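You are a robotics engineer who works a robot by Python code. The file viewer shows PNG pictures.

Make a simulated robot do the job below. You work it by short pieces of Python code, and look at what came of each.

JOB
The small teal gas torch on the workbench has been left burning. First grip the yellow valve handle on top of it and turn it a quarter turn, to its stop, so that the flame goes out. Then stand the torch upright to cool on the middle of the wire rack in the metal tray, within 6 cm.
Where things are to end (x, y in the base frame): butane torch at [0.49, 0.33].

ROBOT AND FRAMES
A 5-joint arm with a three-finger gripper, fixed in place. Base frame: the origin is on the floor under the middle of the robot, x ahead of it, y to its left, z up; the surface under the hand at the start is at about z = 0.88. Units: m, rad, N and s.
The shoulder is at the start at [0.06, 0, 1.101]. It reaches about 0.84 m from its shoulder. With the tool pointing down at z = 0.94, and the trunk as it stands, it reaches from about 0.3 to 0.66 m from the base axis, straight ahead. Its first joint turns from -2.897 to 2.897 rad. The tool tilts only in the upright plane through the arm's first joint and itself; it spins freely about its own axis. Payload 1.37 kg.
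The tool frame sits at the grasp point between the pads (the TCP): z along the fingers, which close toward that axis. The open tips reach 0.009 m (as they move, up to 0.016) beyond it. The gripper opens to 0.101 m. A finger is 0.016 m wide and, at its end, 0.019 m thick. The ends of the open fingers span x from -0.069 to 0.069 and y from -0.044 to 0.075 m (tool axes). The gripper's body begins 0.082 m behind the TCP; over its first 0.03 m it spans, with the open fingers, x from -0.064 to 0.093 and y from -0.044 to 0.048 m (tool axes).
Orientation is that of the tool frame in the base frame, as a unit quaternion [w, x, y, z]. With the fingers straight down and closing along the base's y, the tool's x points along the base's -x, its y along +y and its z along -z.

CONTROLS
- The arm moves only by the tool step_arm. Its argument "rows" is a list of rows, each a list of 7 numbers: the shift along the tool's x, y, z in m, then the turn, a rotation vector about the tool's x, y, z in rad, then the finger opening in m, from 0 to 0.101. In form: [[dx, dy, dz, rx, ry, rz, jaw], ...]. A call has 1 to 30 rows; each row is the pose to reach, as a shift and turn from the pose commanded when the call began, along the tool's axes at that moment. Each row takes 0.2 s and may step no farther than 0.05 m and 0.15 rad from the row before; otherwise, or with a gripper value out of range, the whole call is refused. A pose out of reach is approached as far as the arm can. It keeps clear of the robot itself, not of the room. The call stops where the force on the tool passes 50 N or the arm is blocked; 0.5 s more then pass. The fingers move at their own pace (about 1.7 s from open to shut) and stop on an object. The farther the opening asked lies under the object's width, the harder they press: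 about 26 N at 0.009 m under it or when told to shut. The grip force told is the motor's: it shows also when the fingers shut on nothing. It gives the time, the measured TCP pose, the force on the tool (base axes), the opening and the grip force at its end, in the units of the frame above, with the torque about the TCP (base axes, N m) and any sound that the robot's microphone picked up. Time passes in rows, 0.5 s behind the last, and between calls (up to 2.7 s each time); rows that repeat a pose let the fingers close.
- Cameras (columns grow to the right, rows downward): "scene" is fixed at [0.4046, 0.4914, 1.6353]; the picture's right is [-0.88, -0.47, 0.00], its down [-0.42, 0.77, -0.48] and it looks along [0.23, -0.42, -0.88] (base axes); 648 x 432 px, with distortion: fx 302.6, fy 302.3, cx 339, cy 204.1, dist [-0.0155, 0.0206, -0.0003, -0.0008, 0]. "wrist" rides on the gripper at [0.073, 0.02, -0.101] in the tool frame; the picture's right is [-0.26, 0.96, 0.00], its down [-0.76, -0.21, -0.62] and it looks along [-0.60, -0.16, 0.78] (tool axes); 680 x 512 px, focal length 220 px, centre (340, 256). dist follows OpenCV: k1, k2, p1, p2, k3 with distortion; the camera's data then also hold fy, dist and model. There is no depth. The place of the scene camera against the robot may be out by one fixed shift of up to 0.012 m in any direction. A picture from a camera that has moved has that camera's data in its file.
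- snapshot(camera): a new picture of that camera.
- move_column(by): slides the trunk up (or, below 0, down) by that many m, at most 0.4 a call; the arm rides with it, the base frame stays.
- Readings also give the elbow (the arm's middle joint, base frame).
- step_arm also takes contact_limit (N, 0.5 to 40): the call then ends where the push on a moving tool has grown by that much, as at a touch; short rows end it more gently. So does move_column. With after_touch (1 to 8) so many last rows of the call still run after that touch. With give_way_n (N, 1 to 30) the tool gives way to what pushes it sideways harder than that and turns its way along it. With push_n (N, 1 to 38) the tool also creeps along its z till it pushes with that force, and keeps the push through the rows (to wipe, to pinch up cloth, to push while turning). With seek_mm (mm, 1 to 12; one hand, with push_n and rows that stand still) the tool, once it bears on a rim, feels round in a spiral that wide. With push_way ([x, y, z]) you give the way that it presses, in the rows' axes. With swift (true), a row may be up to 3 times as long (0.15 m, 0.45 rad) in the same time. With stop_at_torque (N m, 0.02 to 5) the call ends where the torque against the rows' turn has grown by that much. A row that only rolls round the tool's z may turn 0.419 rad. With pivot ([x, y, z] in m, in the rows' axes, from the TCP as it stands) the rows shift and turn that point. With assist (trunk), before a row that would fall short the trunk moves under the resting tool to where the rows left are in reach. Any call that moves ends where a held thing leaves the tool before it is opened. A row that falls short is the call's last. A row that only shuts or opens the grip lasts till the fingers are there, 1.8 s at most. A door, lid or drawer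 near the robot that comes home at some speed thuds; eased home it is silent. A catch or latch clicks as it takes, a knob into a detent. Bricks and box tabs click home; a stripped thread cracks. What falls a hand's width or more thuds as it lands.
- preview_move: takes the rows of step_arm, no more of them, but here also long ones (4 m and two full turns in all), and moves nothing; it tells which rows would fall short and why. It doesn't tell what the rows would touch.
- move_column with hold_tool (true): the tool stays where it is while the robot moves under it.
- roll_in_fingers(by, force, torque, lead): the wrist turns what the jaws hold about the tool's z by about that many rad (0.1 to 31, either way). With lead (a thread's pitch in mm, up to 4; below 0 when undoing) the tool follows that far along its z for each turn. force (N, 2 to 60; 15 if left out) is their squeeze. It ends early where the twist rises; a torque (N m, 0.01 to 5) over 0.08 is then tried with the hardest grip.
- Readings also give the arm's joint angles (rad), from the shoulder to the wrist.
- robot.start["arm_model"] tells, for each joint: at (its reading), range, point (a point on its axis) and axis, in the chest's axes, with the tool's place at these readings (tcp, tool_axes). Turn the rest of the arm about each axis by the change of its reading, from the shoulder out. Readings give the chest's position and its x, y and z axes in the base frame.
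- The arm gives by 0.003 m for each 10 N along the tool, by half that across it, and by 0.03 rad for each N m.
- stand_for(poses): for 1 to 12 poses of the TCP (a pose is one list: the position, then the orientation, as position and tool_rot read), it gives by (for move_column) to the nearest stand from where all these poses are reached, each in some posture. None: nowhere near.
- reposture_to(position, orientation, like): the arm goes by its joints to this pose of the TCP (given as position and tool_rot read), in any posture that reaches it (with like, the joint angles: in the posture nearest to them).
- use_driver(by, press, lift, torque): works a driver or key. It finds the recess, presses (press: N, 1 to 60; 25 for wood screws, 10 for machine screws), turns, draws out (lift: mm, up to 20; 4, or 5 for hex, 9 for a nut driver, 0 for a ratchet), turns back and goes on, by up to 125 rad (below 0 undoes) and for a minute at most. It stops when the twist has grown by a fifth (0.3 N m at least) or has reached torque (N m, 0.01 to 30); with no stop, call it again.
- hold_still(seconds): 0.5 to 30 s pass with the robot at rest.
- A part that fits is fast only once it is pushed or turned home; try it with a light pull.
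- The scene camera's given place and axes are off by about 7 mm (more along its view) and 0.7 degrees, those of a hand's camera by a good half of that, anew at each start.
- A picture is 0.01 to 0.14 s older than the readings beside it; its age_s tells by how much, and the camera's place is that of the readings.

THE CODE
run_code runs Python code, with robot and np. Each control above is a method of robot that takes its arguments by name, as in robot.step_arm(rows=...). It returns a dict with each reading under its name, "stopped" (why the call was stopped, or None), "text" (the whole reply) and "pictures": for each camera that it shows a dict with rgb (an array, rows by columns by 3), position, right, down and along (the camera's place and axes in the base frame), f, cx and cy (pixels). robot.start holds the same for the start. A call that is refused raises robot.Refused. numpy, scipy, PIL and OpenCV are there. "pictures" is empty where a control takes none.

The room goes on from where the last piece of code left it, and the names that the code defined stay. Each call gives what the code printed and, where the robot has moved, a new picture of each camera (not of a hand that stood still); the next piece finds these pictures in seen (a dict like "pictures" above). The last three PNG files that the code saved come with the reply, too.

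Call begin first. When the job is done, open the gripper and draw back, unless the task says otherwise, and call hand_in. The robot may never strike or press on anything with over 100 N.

Request:
begin()

```text
The code runs in /workdir/runs/start0.
time: 0.0
position: [0.4351, -0.091, 1.1718]
tool_rot: [0.001, 0.0, 1.0, 0.0]
ft_force: [0.8, -0.2, 0.9]
wrist_torque: [0.01, 0.01, 0.0]
grip_width: 0.0985
grip_force: 0.1
joint angles: [0.239, 0.26, 0.0, 1.487, 0.0, 1.395, -0.239]
elbow: [0.1766, -0.0295, 1.4185]
trunk travel left (down, up): [-0.5, 0.09]
chest position: [-0.0, 0.0002, 1.1014]
chest axes: [[1.0, 0.0, 0.0002], [0.0, 1.0, -0.0005], [-0.0002, 0.0005, 1.0]]
at 0 s; pictures: scene, wrist
```

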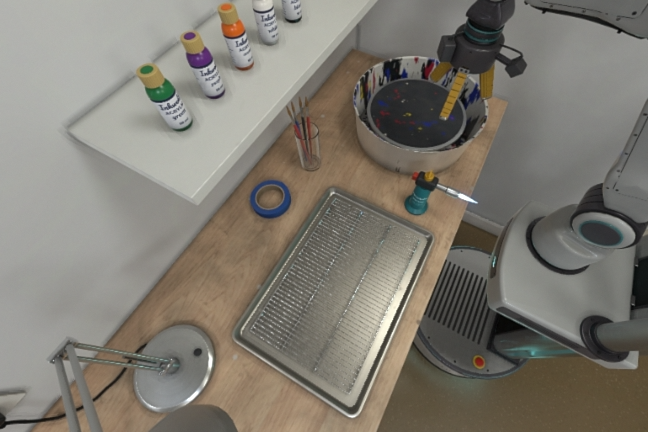

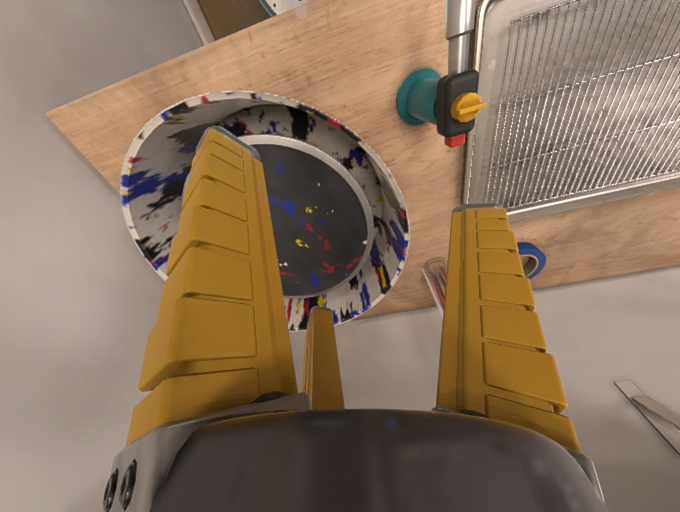

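```python
from PIL import Image
s=robot.start
for k,v in s.items():
    if k not in('pictures',): print(k,v)
for c,p in s['pictures'].items():
    print(c,{k:v for k,v in p.items() if k!='rgb'})
def crop(rgb,box,sc,name):
    im=Image.fromarray(np.asarray(rgb).astype(np.uint8)).crop(box)
    im=im.resize((im.width*sc,im.height*sc),Image.BICUBIC); im.save(name)
crop(s['pictures']['scene']['rgb'],(380,140,500,240),8,'a.png')
crop(s['pictures']['wrist']['rgb'],(380,0,520,170),6,'b.png')
crop(s['pictures']['scene']['rgb'],(200,160,500,432),3,'c.png')
```

```text
stopped None
text time: 0.0
position: [0.4351, -0.091, 1.1718]
tool_rot: [0.001, 0.0, 1.0, 0.0]
ft_force: [0.8, -0.2, 0.9]
wrist_torque: [0.01, 0.01, 0.0]
grip_width: 0.0985
grip_force: 0.1
joint angles: [0.239, 0.26, 0.0, 1.487, 0.0, 1.395, -0.239]
elbow: [0.1766, -0.0295, 1.4185]
trunk travel left (down, up): [-0.5, 0.09]
chest position: [-0.0, 0.0002, 1.1014]
chest axes: [[1.0, 0.0, 0.0002], [0.0, 1.0, -0.0005], [-0.0002, 0.0005, 1.0]]
time 0.0
position [0.4351, -0.091, 1.1718]
tool_rot [0.001, 0.0, 1.0, 0.0]
ft_force [0.8, -0.2, 0.9]
wrist_torque [0.01, 0.01, 0.0]
grip_width 0.0985
grip_force 0.1
joint angles [0.239, 0.26, 0.0, 1.487, 0.0, 1.395, -0.239]
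elbow [0.1766, -0.0295, 1.4185]
trunk travel left (down, up) [-0.5, 0.09]
chest position [-0.0, 0.0002, 1.1014]
chest axes [[1.0, 0.0, 0.0002], [0.0, 1.0, -0.0005], [-0.0002, 0.0005, 1.0]]
arm_model {'at': [0.23911, 0.26023, 0.0, 1.4872, 0.0, 1.39417, -0.23928], 'range': [[-2.86234, 2.86234], [-1.46608, 2.05949], [0.0, 0.0], [0.03491, 2.56563], [0.0, 0.0], [-2.00713, 2.00713], [-3.00197, 3.00197]], 'point': [[0.0602, -0.0005, -0.1563], [0.0602, -0.0005, 0.0001], [0.0856, -0.0068, 0.098], [0.1776, -0.0293, 0.3174], [0.2642, -0.0504, 0.337], [0.4354, -0.0921, 0.3055], [0.4353, -0.0921, 0.2355]], 'axis': [[-0.0002, 0.0005, -1.0], [0.2369, 0.9715, 0.0004], [0.0, 0.0, 0.0], [0.2369, 0.9715, 0.0004], [0.0, 0.0, 0.0], [0.2369, 0.9715, 0.0004], [-0.0002, 0.0005, -1.0]], 'slides': [False, False, False, False, False, False, False], 'tcp': [0.4353, -0.092, 0.0706], 'tool_axes': [[-1.0, 0.0, 0.0002], [0.0, 1.0, 0.0005], [-0.0002, 0.0005, -1.0]]}
scene {'position': array([0.4046, 0.4914, 1.6353]), 'right': array([-0.8804, -0.4743,  0.    ]), 'down': array([-0.4157,  0.7718, -0.4812]), 'along': array([ 0.2282, -0.4236, -0.8766]), 'f': 302.6, 'cx': 339.0, 'cy': 204.1, 'fy': 302.3, 'dist': array([-0.0155,  0.0206, -0.0003, -0.0008,  0.    ]), 'model': 'radial', 'age_s': 0.087}
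wrist {'position': array([ 0.3622, -0.0701,  1.2739]), 'right': array([ 0.264 ,  0.9645, -0.0015]), 'down': array([ 0.7557, -0.2058,  0.6218]), 'along': array([ 0.5995, -0.1653, -0.7831]), 'f': 219.5, 'cx': 340.0, 'cy': 256.0, 'age_s': 0.081}
at 0 s; pictures: a.png, b.png, c.png
```

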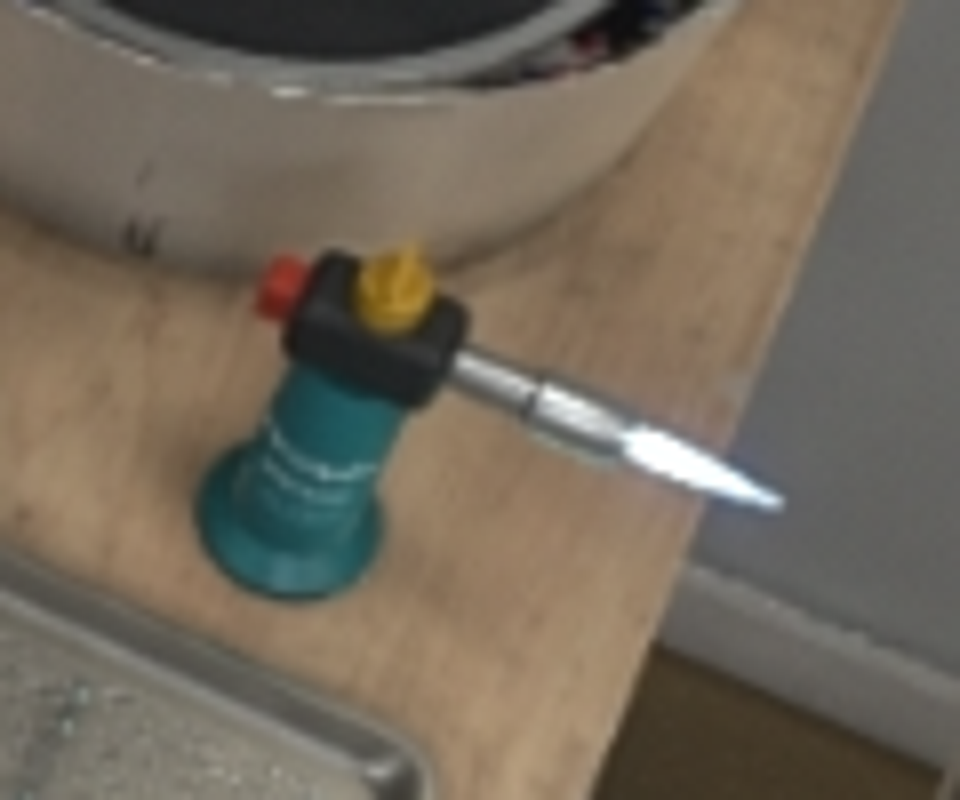

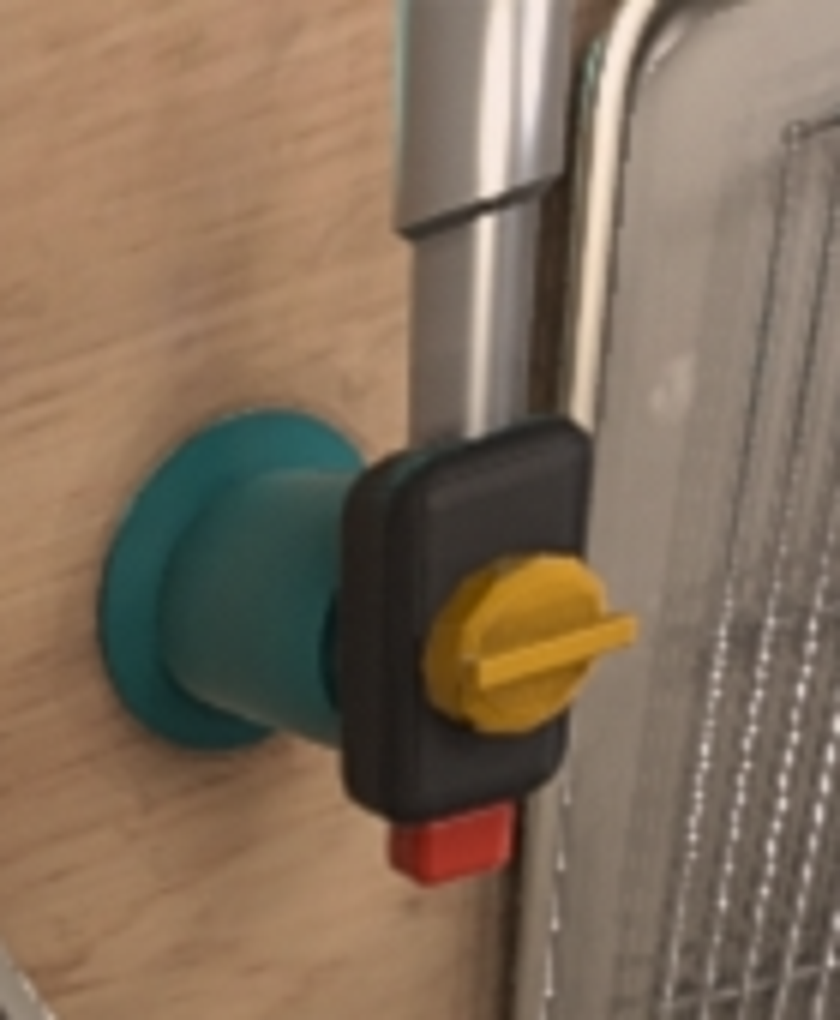

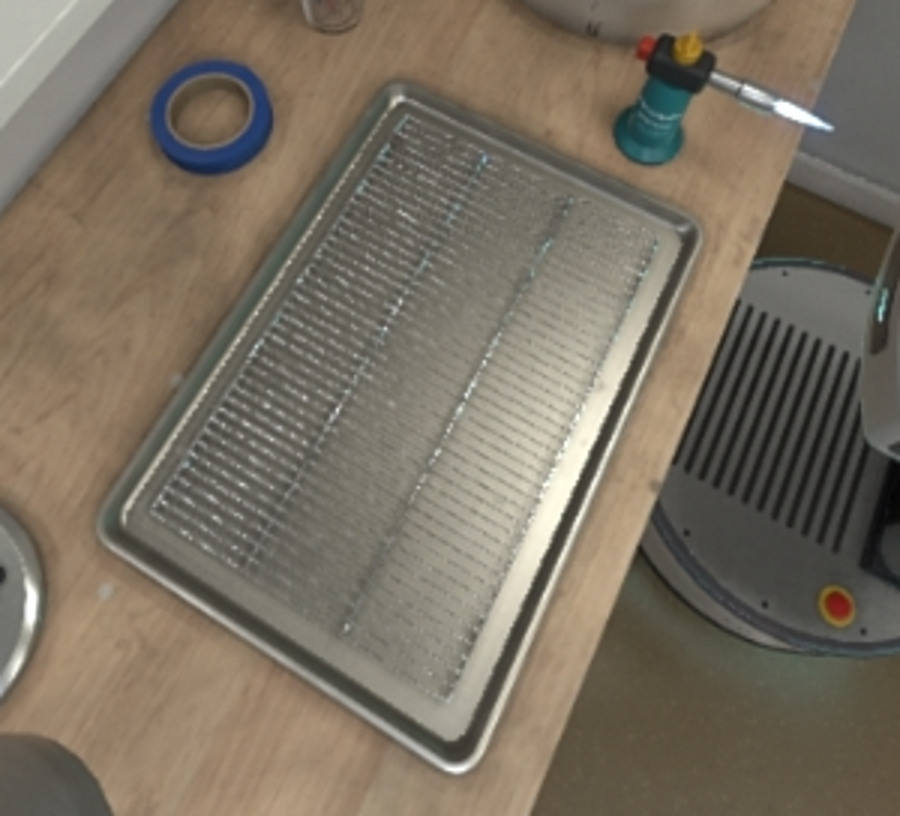

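```python
import cv2
from scipy.spatial.transform import Rotation as R
def ray(p,u,v):
    if 'dist' in p and p['dist'] is not None:
        K=np.array([[p['f'],0,p['cx']],[0,p.get('fy',p['f']),p['cy']],[0,0,1]])
        x,y=cv2.undistortPoints(np.array([[[u,v]]],float),K,np.array(p['dist'],float))[0,0]
    else: x,y=(u-p['cx'])/p['f'],(v-p['cy'])/p['f']
    d=np.array(p['along'])+x*np.array(p['right'])+y*np.array(p['down'])
    return np.array(p['position'],float),d/np.linalg.norm(d)
def onz(p,u,v,z):
    o,d=ray(p,u,v); return o+d*(z-o[2])/d[2]
def tri(*obs):
    A=np.zeros((3,3));b=np.zeros(3);rs=[]
    for p,u,v in obs:
        o,d=ray(p,u,v);M=np.eye(3)-np.outer(d,d);A+=M;b+=M@o;rs.append((o,M))
    X=np.linalg.solve(A,b); return X.round(4),[round(float(np.linalg.norm(M@(X-o))),4) for o,M in rs]
def proj(p,X):
    d=np.array(X)-p['position']; x,y,z=d@p['right'],d@p['down'],d@p['along']
    x/=z;y/=z
    if 'dist' in p:
        k1,k2,p1,p2,k3=p['dist'];r2=x*x+y*y;g=1+k1*r2+k2*r2*r2+k3*r2**3
        x,y=x*g+2*p1*x*y+p2*(r2+2*x*x),y*g+p1*(r2+2*y*y)+2*p2*x*y
    return np.array([p['cx']+p['f']*x,p['cy']+p.get('fy',p['f'])*y])
S0=s['pictures']['scene'];W0=s['pictures']['wrist']
def A(x,y): return (S0,380+x/8-.5,140+y/8-.5)
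def B(x,y): return (W0,380+x/6-.5,y/6-.5)
print('fin mid',tri(A(405,268),B(555,650)))
print('fin -y end',tri(A(417,245),B(475,675)))
print('fin +y end',tri(A(392,292),B(635,628)))
print('red',tri(A(282,275),B(465,840)))
print('base',tri(A(290,520),B(245,580)))
print('sleeve',tri(A(540,398),B(480,205)))
for z in (0.88,):
    print(onz(*A(290,520),z),onz(*B(245,580),z))
for x,y in [(395,82),(703,225),(462,775),(98,530)]:
    print('tray',onz(S0,200+x/3,160+y/3,0.90))
for x,y in [(405,118),(657,240),(445,700),(150,512)]:
    print('rack',onz(S0,200+x/3,160+y/3,0.90))
print('flame tip',onz(*A(785,503),1.01),'nozzle',onz(*A(625,440),1.01))
```

```text
fin mid (array([0.4085, 0.0333, 1.0491]), [0.0001, 0.0001])
fin -y end (array([0.4085, 0.023 , 1.0481]), [0.0004, 0.0004])
fin +y end (array([0.4087, 0.0436, 1.0496]), [0.0001, 0.0001])
red (array([0.4399, 0.0332, 1.0223]), [0.0011, 0.0011])
base (array([0.4074, 0.0333, 0.8951]), [0.0005, 0.0005])
sleeve (array([0.3573, 0.0334, 1.0165]), [0.0008, 0.0008])
[0.40804373 0.0238439  0.88      ] [0.40866213 0.03743605 0.88      ]
tray [0.64042955 0.09783307 0.9       ]
tray [0.33122143 0.09885777 0.9       ]
tray [0.33732797 0.55256552 0.9       ]
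tray [0.64470121 0.54732452 0.9       ]
rack [0.61308012 0.12798603 0.9       ]
rack [0.36171834 0.13124633 0.9       ]
rack [0.36688663 0.52034704 0.9       ]
rack [0.61803566 0.51875425 0.9       ]
flame tip [0.27997429 0.02915263 1.01      ] nozzle [0.32858758 0.03068484 1.01      ]
at 0 s; pictures: none, as the robot has not moved
```

```python
def Rq(q): return R.from_quat([q[1],q[2],q[3],q[0]])
def Rdown(yaw): return R.from_euler('z',yaw)*R.from_quat([0,1,0,0])
st={'p':np.array(s['position']),'R':Rq(s['tool_rot']),'jaw':0.101,'last':s}
def upd(r):
    st['p']=np.array(r['position']);st['R']=Rq(r['tool_rot']);st['last']=r
def yaw_of(Rr):
    x=-Rr.as_matrix()[:,0]; return np.arctan2(x[1],x[0])
def show(r):
    print({k:r.get(k) for k in('time','position','tool_rot','ft_force','wrist_torque','grip_width','grip_force','stopped')},'yaw',round(np.degrees(yaw_of(Rq(r['tool_rot']))),1))
def mkrows(p=None,Rt=None,jaw=None,step=0.03,rstep=0.12,hold=0):
    p0,R0=st['p'],st['R']
    p=p0 if p is None else np.array(p,float); Rt=R0 if Rt is None else Rt
    jaw=st['jaw'] if jaw is None else jaw
    d=R0.inv().apply(p-p0); rv=(R0.inv()*Rt).as_rotvec()
    n=int(max(1,np.ceil(np.linalg.norm(d)/step),np.ceil(np.linalg.norm(rv)/rstep)))
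    rows=[list(map(float,d*(i+1)/n))+list(map(float,rv*(i+1)/n))+[jaw] for i in range(n)]
    return rows+[rows[-1]]*hold,jaw
def go(p=None,yaw=None,jaw=None,step=0.03,rstep=0.12,hold=0,Rt=None,**kw):
    if yaw is not None: Rt=Rdown(np.radians(yaw))
    rows,jaw=mkrows(p,Rt,jaw,step,rstep,hold)
    r=robot.step_arm(rows=rows,**kw); st['jaw']=jaw; upd(r); show(r); return r
V={}
def snap(n,c='wrist'):
    r=robot.snapshot(camera=c); V[n]=r['pictures'][c]; return V[n]
r=go([0.408,0.033,1.17],0); print(r['text'])
p=snap('w1'); print({k:v for k,v in p.items() if k!='rgb'})
u,v=proj(p,[0.408,0.033,1.03]).astype(int)
crop(p['rgb'],(u-80,v-100,u+80,v+70),6,'a.png')
```

```text
{'time': 2.2, 'position': [0.4099, 0.0341, 1.1705], 'tool_rot': [0.001, 0.0, 1.0, 0.0], 'ft_force': [-0.8, -1.0, 0.4], 'wrist_torque': [-0.01, -0.03, -0.02], 'grip_width': 0.0985, 'grip_force': 0.1, 'stopped': None} yaw -0.0
time: 2.2
position: [0.4099, 0.0341, 1.1705]
tool_rot: [0.001, 0.0, 1.0, 0.0]
ft_force: [-0.8, -1.0, 0.4]
wrist_torque: [-0.01, -0.03, -0.02]
grip_width: 0.0985
grip_force: 0.1
joint angles: [-0.094, 0.155, 0.0, 1.635, 0.0, 1.349, 0.094]
elbow: [0.1474, 0.0087, 1.4295]
joints allow a turn about the tool's z of: [2.793, -2.967]
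trunk travel left (down, up): [-0.5, 0.09]
chest position: [-0.0, 0.0004, 1.1014]
chest axes: [[1.0, 0.0, 0.0003], [0.0, 1.0, -0.0008], [-0.0003, 0.0008, 1.0]]
{'position': array([0.3358, 0.0553, 1.2726]), 'right': array([2.649e-01, 9.643e-01, 3.000e-04]), 'down': array([ 0.7549, -0.2076,  0.6221]), 'along': array([ 0.6   , -0.1645, -0.7829]), 'f': 219.5, 'cx': 340.0, 'cy': 256.0, 'age_s': 0.104}
at 2 s; pictures: scene, wrist, a.png
```

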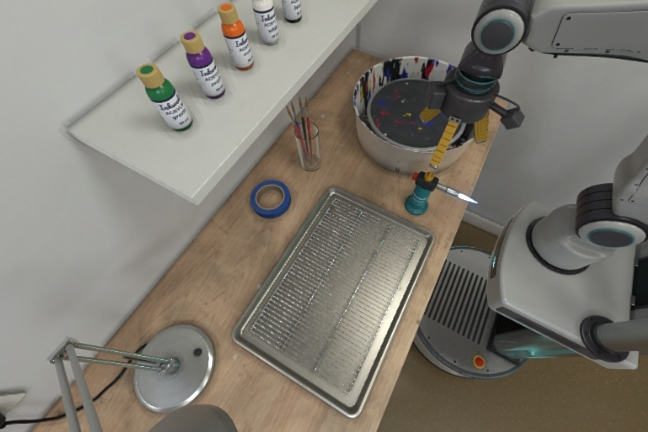

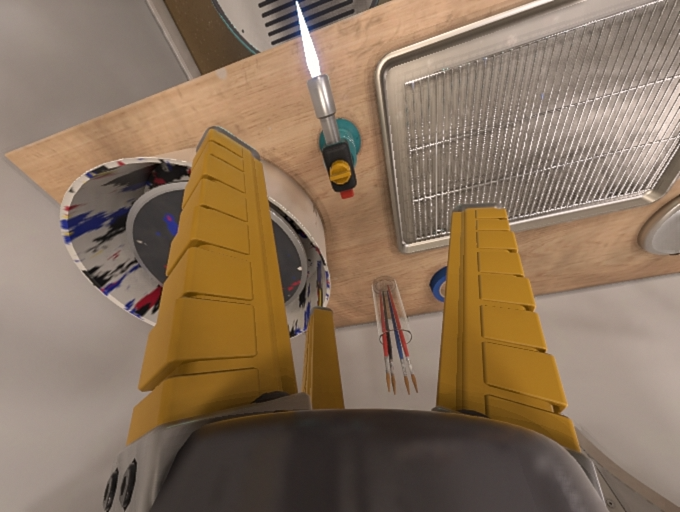

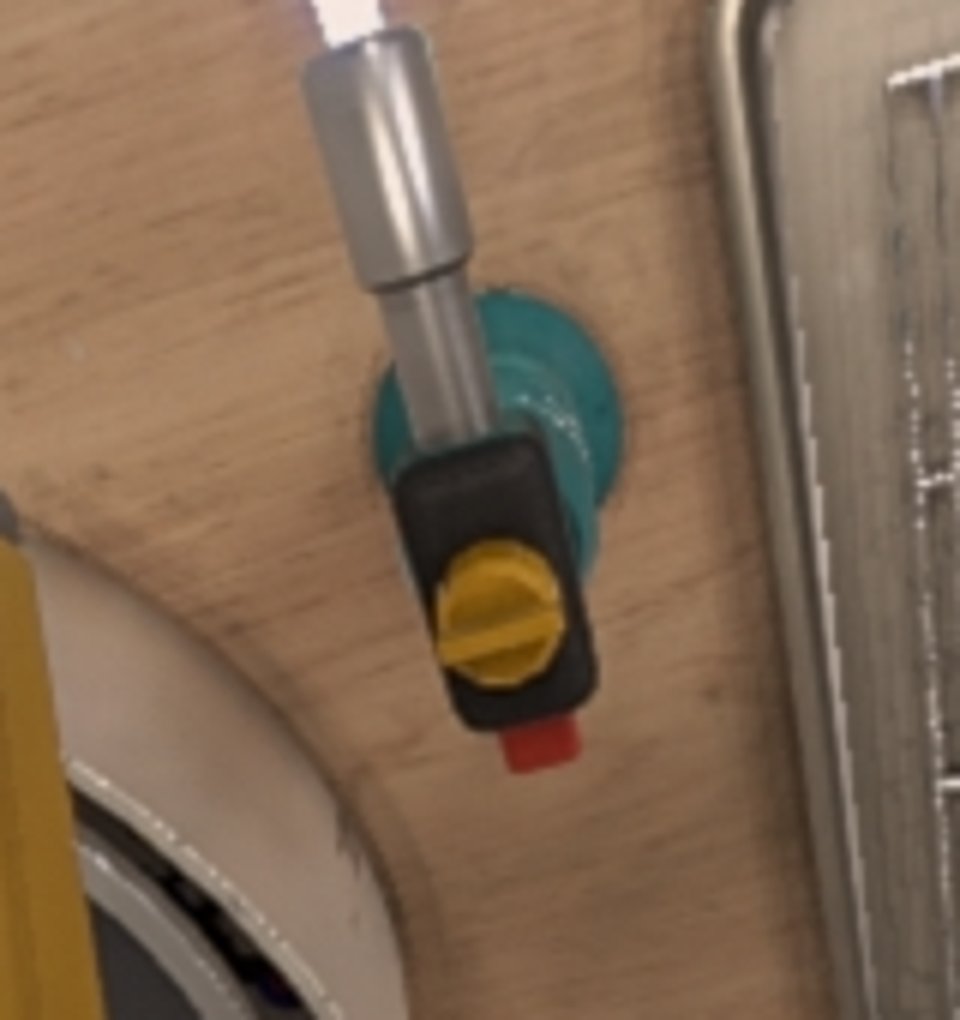

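```python
ims=[]
for j in (0.05,0.02,0.0):
    r=go(jaw=j,hold=3); p=snap('j%g'%j); q=snap('sj%g'%j,'scene')
    a=Image.fromarray(p['rgb']).crop((220,130,480,420)).resize((520,580),Image.BICUBIC)
    b=Image.fromarray(q['rgb']).crop((400,70,530,200)).resize((520,520),Image.BICUBIC)
    ims.append((a,b))
M=Image.new('RGB',(1560,1100))
for i,(a,b) in enumerate(ims): M.paste(a,(520*i,0));M.paste(b,(520*i,580))
M.save('a.png')
```

```text
{'time': 4.0, 'position': [0.4102, 0.034, 1.1705], 'tool_rot': [0.001, 0.0, 1.0, 0.0], 'ft_force': [-0.3, -0.3, 0.0], 'wrist_torque': [0.02, 0.01, 0.03], 'grip_width': 0.0489, 'grip_force': 3.2, 'stopped': None} yaw -0.0
{'time': 5.8, 'position': [0.4103, 0.034, 1.1705], 'tool_rot': [0.002, 0.0, 1.0, 0.0], 'ft_force': [-0.4, -0.6, -0.4], 'wrist_torque': [-0.04, 0.02, 0.02], 'grip_width': 0.0196, 'grip_force': 3.7, 'stopped': None} yaw -0.0
{'time': 7.2, 'position': [0.4102, 0.034, 1.1711], 'tool_rot': [0.002, 0.0, 1.0, 0.0], 'ft_force': [-0.4, -0.1, 0.2], 'wrist_torque': [0.03, 0.01, 0.0], 'grip_width': 0.0, 'grip_force': 22.4, 'stopped': None} yaw -0.0
at 7 s; pictures: scene, wrist, a.png
```

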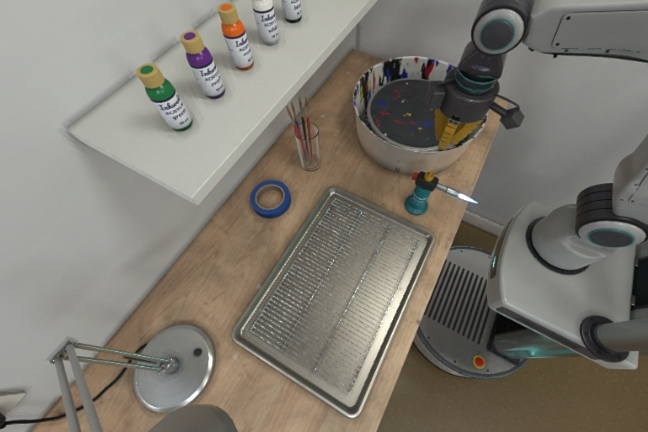

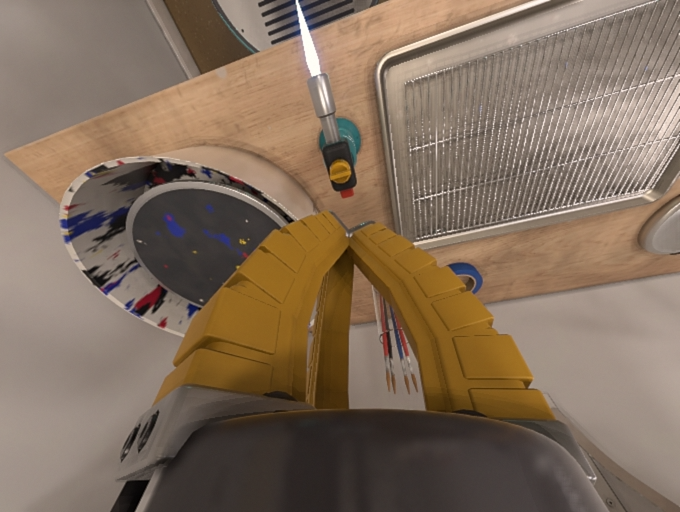

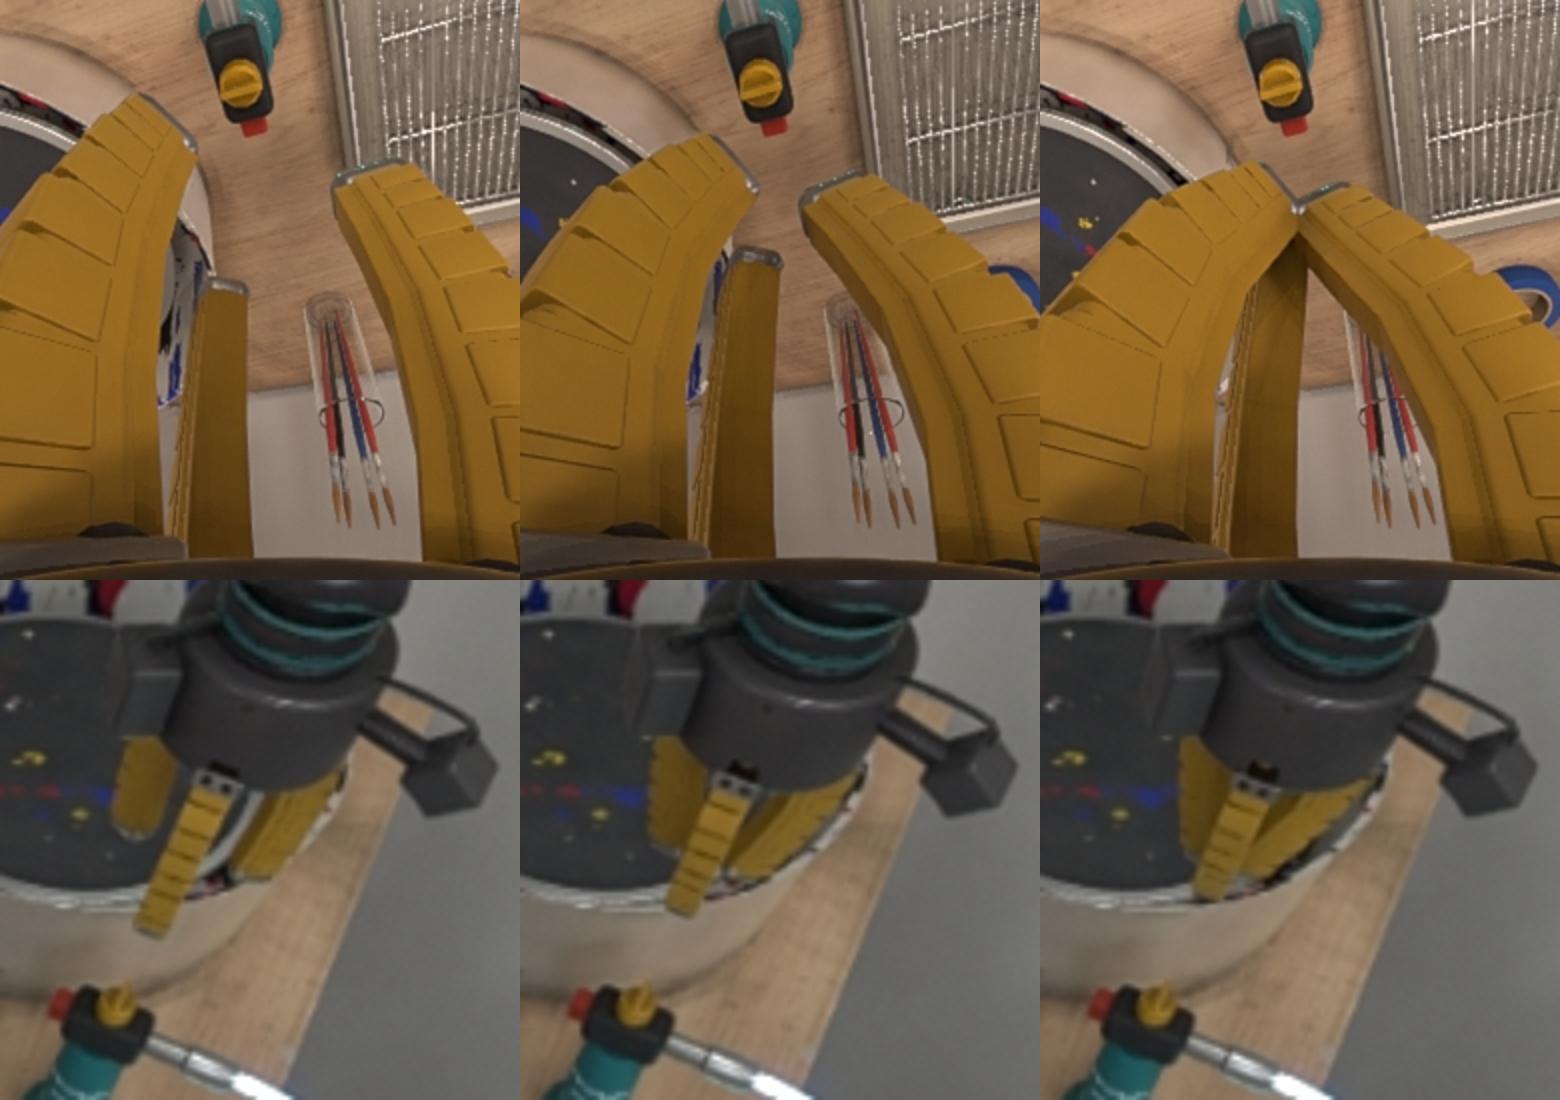

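```python
r=go([0.408,0.033,1.13],-90,jaw=0.101,hold=2); p=snap('w2')
def cropat(p,X,h,sc,name=None):
    u,v=proj(p,X).astype(int); box=(u-h,v-h,u+h,v+h)
    im=Image.fromarray(p['rgb']).crop(box).resize((2*h*sc,2*h*sc),Image.BICUBIC)
    if name: im.save(name)
    print('box',box,'sc',sc); return im
cropat(p,[0.408,0.033,1.02],80,6,'a.png')
r=go([0.42,0.15,1.13],-90)
r=go([0.42,0.15,1.05],-90,hold=1); p=snap('w3')
cropat(p,[0.408,0.033,1.0],80,6,'b.png')
```

```text
{'time': 10.6, 'position': [0.4052, 0.0295, 1.1287], 'tool_rot': [0.0, 0.707, 0.707, -0.001], 'ft_force': [-0.2, 0.1, -0.7], 'wrist_torque': [-0.02, 0.01, -0.02], 'grip_width': 0.0987, 'grip_force': 0.1, 'stopped': None} yaw -90.0
box (np.int64(262), np.int64(101), np.int64(422), np.int64(261)) sc 6
{'time': 12.1, 'position': [0.4201, 0.1534, 1.1318], 'tool_rot': [0.0, 0.706, 0.708, -0.002], 'ft_force': [0.3, 0.4, 0.2], 'wrist_torque': [0.02, 0.0, 0.01], 'grip_width': 0.0987, 'grip_force': 0.1, 'stopped': None} yaw -89.8
{'time': 13.3, 'position': [0.4192, 0.1497, 1.0474], 'tool_rot': [0.0, 0.706, 0.708, -0.001], 'ft_force': [0.3, 0.6, 0.8], 'wrist_torque': [-0.01, 0.04, -0.01], 'grip_width': 0.0987, 'grip_force': 0.1, 'stopped': None} yaw -89.8
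box (np.int64(277), np.int64(229), np.int64(437), np.int64(389)) sc 6
at 13 s; pictures: scene, wrist, a.png, b.png
```

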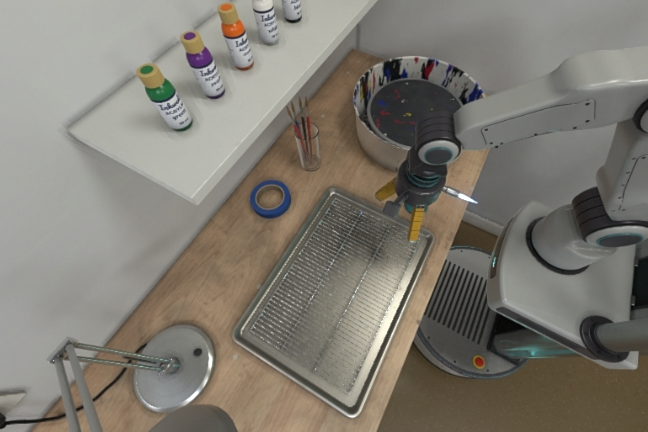

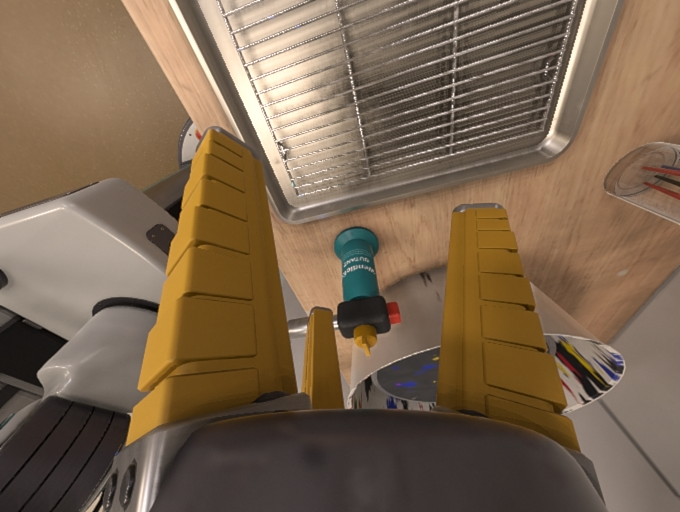

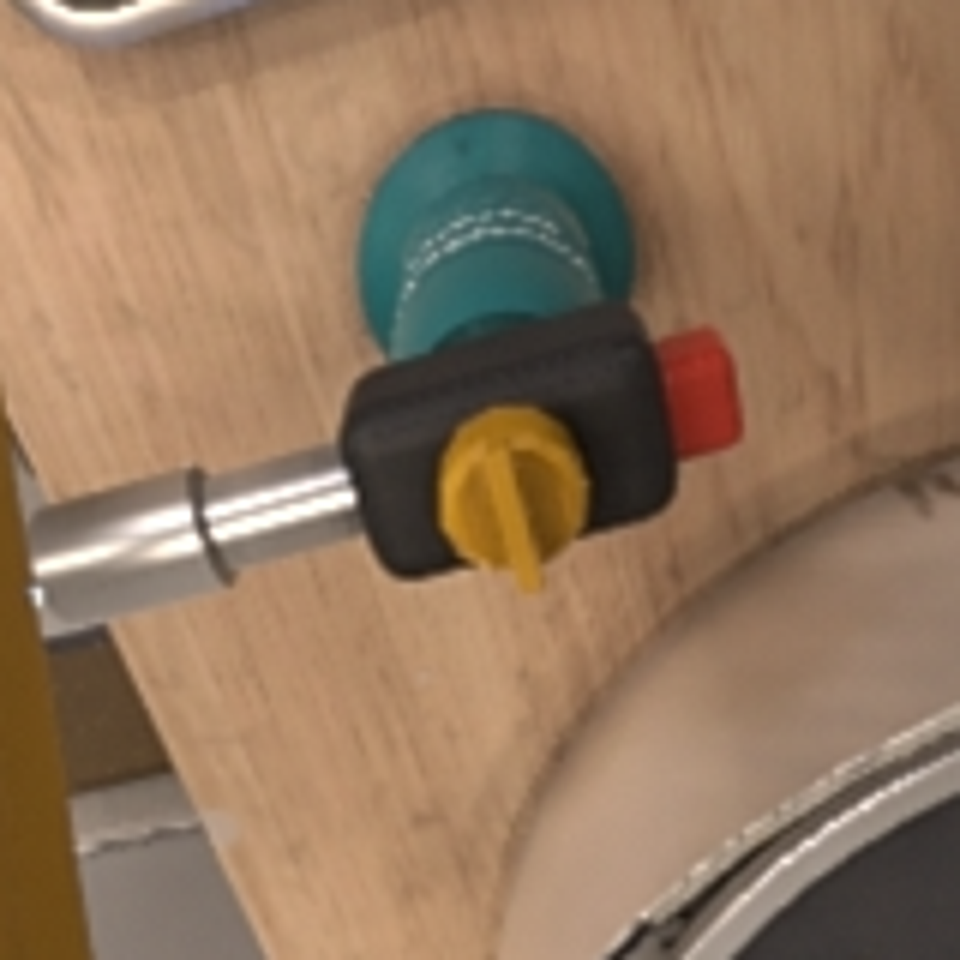

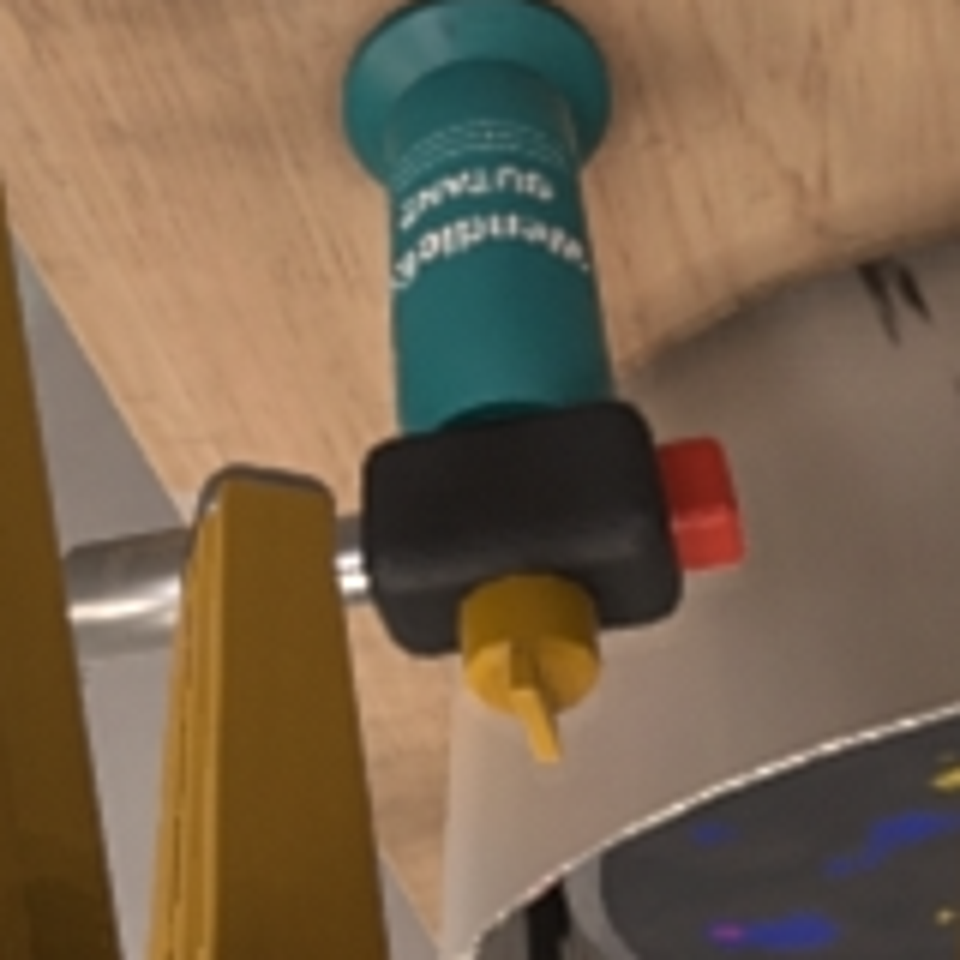

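```python
u,v=proj(V['w1'],[0.408,0.033,1.03]).astype(int)
def C1(x,y): return (V['w1'],u-80+x/6-.5,v-100+y/6-.5)
def C2(x,y): return (V['w2'],262+x/6-.5,101+y/6-.5)
def C3(x,y): return (V['w3'],277+x/6-.5,229+y/6-.5)
print('fin -y',tri(B(476,675),C1(442,655),C2(531,590),C3(549,760)))
print('fin +y',tri(B(636,628),C1(562,622),C2(494,452),C3(522,690)))
print('disc top c',tri(B(532,645),C1(503,622),C2(514,502),C3(532,672)))
print('red top outer +y',tri(B(512,865),C1(581,757),C2(728,360),C3(738,508)))
print('red top outer -y',tri(B(425,885),C1(512,773),C2(742,440),C3(745,562)))
print('base c',tri(B(245,580),C1(498,425),C2(497,255),C3(476,95)))
for nm,pts,z in [('disc',[C3(463,665),C3(600,660)],1.042),('disc',[C2(440,505),C2(588,495)],1.042),('head',[C2(352,440),C2(385,575),C2(678,510),C2(655,355)],1.026),('base',[C2(358,265),C2(636,245),C2(497,108)],0.888),('body',[C2(392,350),C2(600,295)],0.98)]:
    print(nm,[onz(*q,z).round(4) for q in pts])
def ony(p,u,v,y):
    o,d=ray(p,u,v); return (o+d*(y-o[1])/d[1]).round(4)
print('disc bottom front',ony(*C3(525,575),0.044),'disc top front',ony(*C3(528,635),0.044))
print('head bottom front',ony(*C3(505,420),0.046),'head top front',ony(*C3(520,555),0.046))
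print('body top front',ony(*C3(503,385),0.052),'body bottom',ony(*C3(478,60),0.052),'base front',ony(*C3(470,0),0.063))
for k in ['w1','w2','w3']: print(V[k]['position'])
```

```text
fin -y (array([0.4111, 0.0244, 1.0449]), [0.0015, 0.002, 0.0019, 0.0022])
fin +y (array([0.411 , 0.0458, 1.0453]), [0.0014, 0.002, 0.0017, 0.0021])
disc top c (array([0.4112, 0.0354, 1.0366]), [0.0017, 0.0021, 0.0019, 0.0021])
red top outer +y (array([0.4473, 0.0422, 1.0185]), [0.0013, 0.0024, 0.0014, 0.0021])
red top outer -y (array([0.4471, 0.0282, 1.0181]), [0.0014, 0.0026, 0.0019, 0.0023])
base c (array([0.4103, 0.0362, 0.8813]), [0.002, 0.0036, 0.0037, 0.0031])
disc [array([0.4044, 0.0466, 1.042 ]), array([0.4243, 0.0426, 1.042 ])]
disc [array([0.4031, 0.04  , 1.042 ]), array([0.424 , 0.0357, 1.042 ])]
head [array([0.391 , 0.0475, 1.026 ]), array([0.3893, 0.0257, 1.026 ]), array([0.4369, 0.0237, 1.026 ]), array([0.4376, 0.0474, 1.026 ])]
base [array([0.3814, 0.0463, 0.888 ]), array([0.4454, 0.0331, 0.888 ]), array([0.421 , 0.0681, 0.888 ])]
body [array([0.395 , 0.0475, 0.98  ]), array([0.4327, 0.0465, 0.98  ])]
disc bottom front [0.4146 0.044  1.0266] disc top front [0.4142 0.044  1.0371]
head bottom front [0.414  0.046  0.9965] head top front [0.4144 0.046  1.0242]
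body top front [0.4151 0.052  0.9938] body bottom [0.4164 0.052  0.8935] base front [0.4174 0.063  0.8847]
[0.3358 0.0553 1.2726]
[0.4262 0.1055 1.2292]
[0.4403 0.2239 1.1492]
at 13 s; pictures: none, as the robot has not moved
```

```python
r=go([0.42,0.15,1.13],-90)
r=go([0.411,0.035,1.11],-160,hold=2); p=snap('w4'); print(r['text'])
cropat(p,[0.411,0.035,1.03],60,8,'a.png')
r=go([0.411,0.035,1.10],-60,hold=2); p=snap('w5')
cropat(p,[0.411,0.035,1.03],60,8,'b.png')
```

```text
{'time': 14.4, 'position': [0.4203, 0.1499, 1.1303], 'tool_rot': [0.0, 0.709, 0.705, 0.0], 'ft_force': [-0.1, -0.2, -0.1], 'wrist_torque': [-0.03, -0.05, 0.0], 'grip_width': 0.0987, 'grip_force': 0.1, 'stopped': None} yaw -90.3
{'time': 17.1, 'position': [0.412, 0.0356, 1.1103], 'tool_rot': [0.001, 0.985, 0.171, 0.001], 'ft_force': [0.2, -0.4, 1.4], 'wrist_torque': [-0.03, -0.01, 0.05], 'grip_width': 0.0987, 'grip_force': 0.0, 'stopped': None} yaw -160.3
time: 17.1
position: [0.412, 0.0356, 1.1103]
tool_rot: [0.001, 0.985, 0.171, 0.001]
ft_force: [0.2, -0.4, 1.4]
mean force: [0.23, -0.27, 0.0]
wrist_torque: [-0.03, -0.01, 0.05]
grip_width: 0.0987
grip_force: 0.0
joint angles: [-0.096, 0.195, 0.0, 1.817, 0.0, 1.127, 2.894]
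elbow: [0.1616, 0.0121, 1.4239]
joints allow a turn about the tool's z of: [0.0, -5.76]
trunk travel left (down, up): [-0.5, 0.09]
chest position: [-0.0007, 0.0002, 1.1007]
chest axes: [[1.0, 0.0, 0.0003], [0.0, 1.0, -0.0008], [-0.0003, 0.0008, 1.0]]
box (np.int64(281), np.int64(134), np.int64(401), np.int64(254)) sc 8
{'time': 20.6, 'position': [0.4117, 0.032, 1.1009], 'tool_rot': [0.0, 0.496, 0.868, -0.001], 'ft_force': [0.4, -0.4, -0.2], 'wrist_torque': [-0.02, 0.04, 0.01], 'grip_width': 0.0987, 'grip_force': 0.0, 'stopped': None} yaw -59.5
box (np.int64(280), np.int64(137), np.int64(400), np.int64(257)) sc 8
at 21 s; pictures: scene, wrist, a.png, b.png
```

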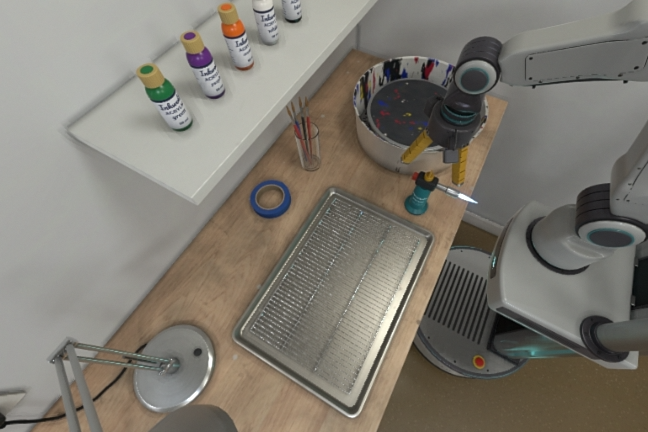

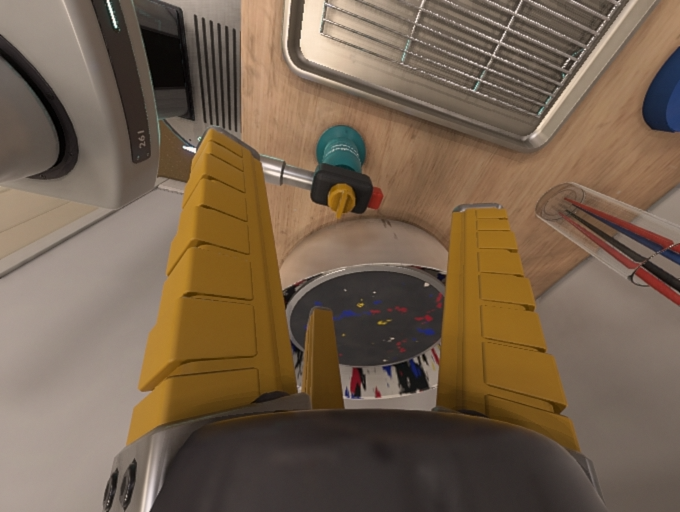

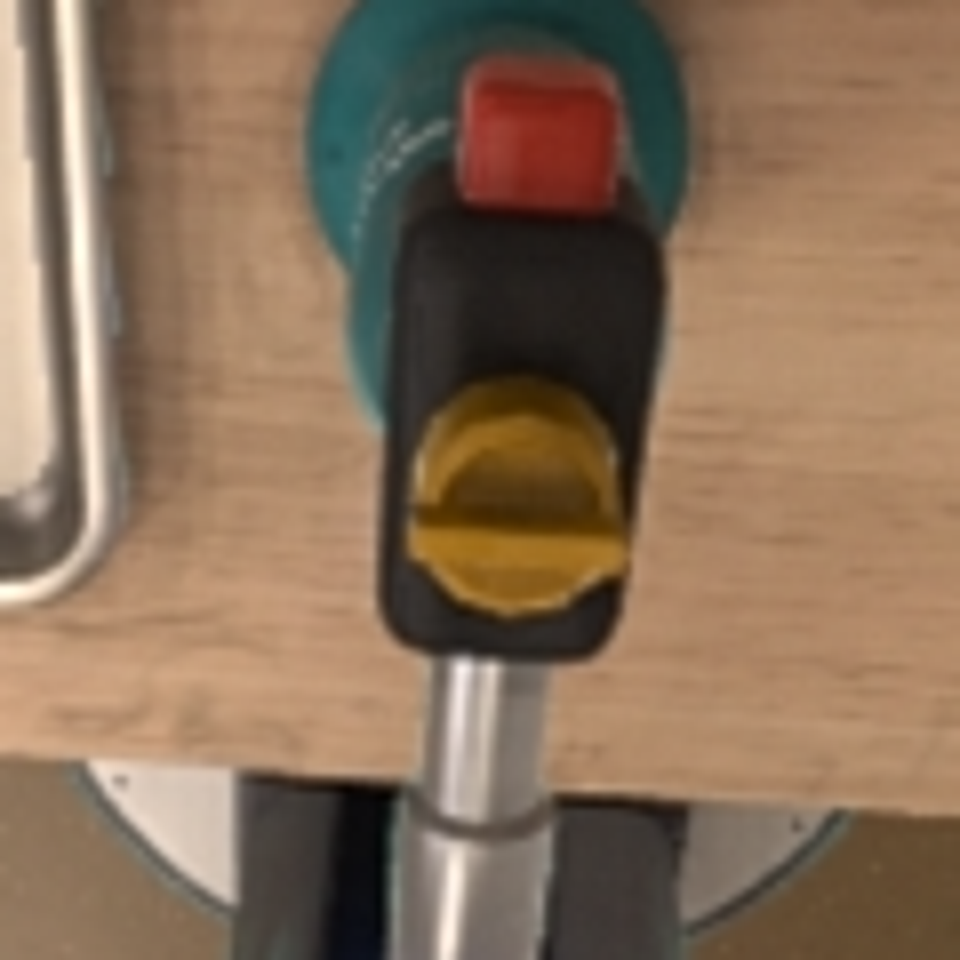

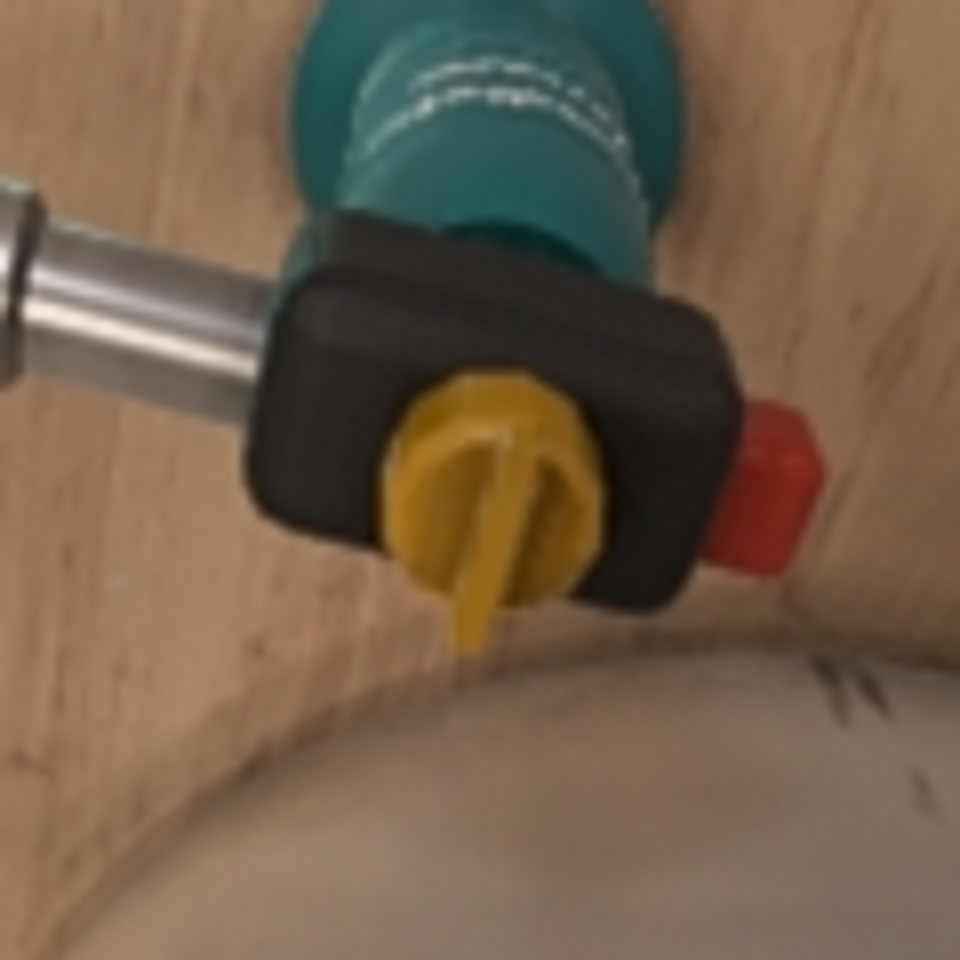

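```python
from scipy.optimize import least_squares
def C4(x,y): return (V['w4'],281+x/8-.5,134+y/8-.5)
def C5(x,y): return (V['w5'],280+x/8-.5,137+y/8-.5)
pts={'f-':[B(476,675),C1(442,655),C2(531,590),C3(549,760),C4(628,553),C5(466,655)],
'f+':[B(636,628),C1(562,622),C2(494,452),C3(522,690),C4(408,543),C5(522,452)],
'dc':[B(532,645),C1(503,622),C2(514,502),C3(532,672),C4(518,514),C5(494,515)],
'bc':[B(245,580),C1(498,425),C2(497,255),C3(476,95),C4(498,140),C5(488,112)]}
def corr(p,c):
    Mx=np.array([p['right'],p['down'],p['along']]).T
    M2=Mx@R.from_rotvec(c[3:6]).as_matrix()
    q=dict(p);q['position']=p['position']+Mx@c[:3];q['right'],q['down'],q['along']=M2.T
    return q
names=list(pts)
def res(x):
    c=x[:6];o=[]
    for i,n in enumerate(names):
        X=x[6+3*i:9+3*i]
        for p,u,v in pts[n]: o+=list((proj(corr(p,c),X)-[u,v])/(0.7 if n!='bc' else 1.2))
    return np.r_[o,c[:3]/0.003,c[3:]/0.006]
x0=np.r_[np.zeros(6),np.concatenate([tri(*pts[n])[0] for n in names])]
f=least_squares(res,x0,x_scale=0.001); CAL=f.x[:6]
print(CAL.round(4)); print(dict(zip(names,f.x[6:].reshape(-1,3).round(4).tolist()))); print(f.fun.round(1))
cov=np.linalg.inv(f.jac.T@f.jac);print(np.sqrt(np.diag(cov)).round(4))
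# tool axis in the picture
p=corr(V['j0'],CAL)
for dz in (0,0.005,0.01,0.015): print(dz,proj(p,np.array([0.4102,0.034,1.1711-dz])),proj(V['j0'],np.array([0.4102,0.034,1.1711-dz])))
crop(V['j0']['rgb'],(310,195,390,275),10,'a.png');crop(V['j0.02']['rgb'],(310,195,390,275),10,'b.png')
```

```text
[-0.0026  0.0012  0.0009 -0.0017  0.0054  0.0021]
{'f-': [0.4106, 0.0229, 1.0463], 'f+': [0.4104, 0.0445, 1.0467], 'dc': [0.4105, 0.0339, 1.0381], 'bc': [0.4104, 0.0352, 0.8831]}
[ 0.9 -0.5 -0.3  0.8 -0.3  2.4 -0.2 -0.8 -0.3 -1.   0.2 -0.6  1.1 -0.9
  0.2  0.5 -0.6  1.7 -0.5 -0.6  0.7 -1.4  0.7 -0.2  0.4 -0.4 -0.1  0.7
 -1.   1.5 -0.6 -0.3 -0.5 -1.4  0.4  0.1 -0.4  0.3  0.7  0.9 -0.8  1.3
 -0.8 -0.9 -1.1  0.   0.2  0.6 -0.9  0.4  0.3 -0.3  0.9  0.4]
[0.0008 0.0019 0.0024 0.0032 0.0037 0.002  0.0003 0.0003 0.0031 0.0003
 0.0003 0.0031 0.0003 0.0003 0.0031 0.0007 0.0008 0.0042]
0 [341.55697049 248.42303192] [338.29197625 250.85166406]
0.005 [341.45743715 243.39476318] [338.33701494 245.79762402]
0.01 [341.36369505 238.65905871] [338.37944742 241.0360411 ]
0.015 [341.27525304 234.19110653] [338.41949354 236.54224412]
at 21 s; pictures: a.png, b.png
```

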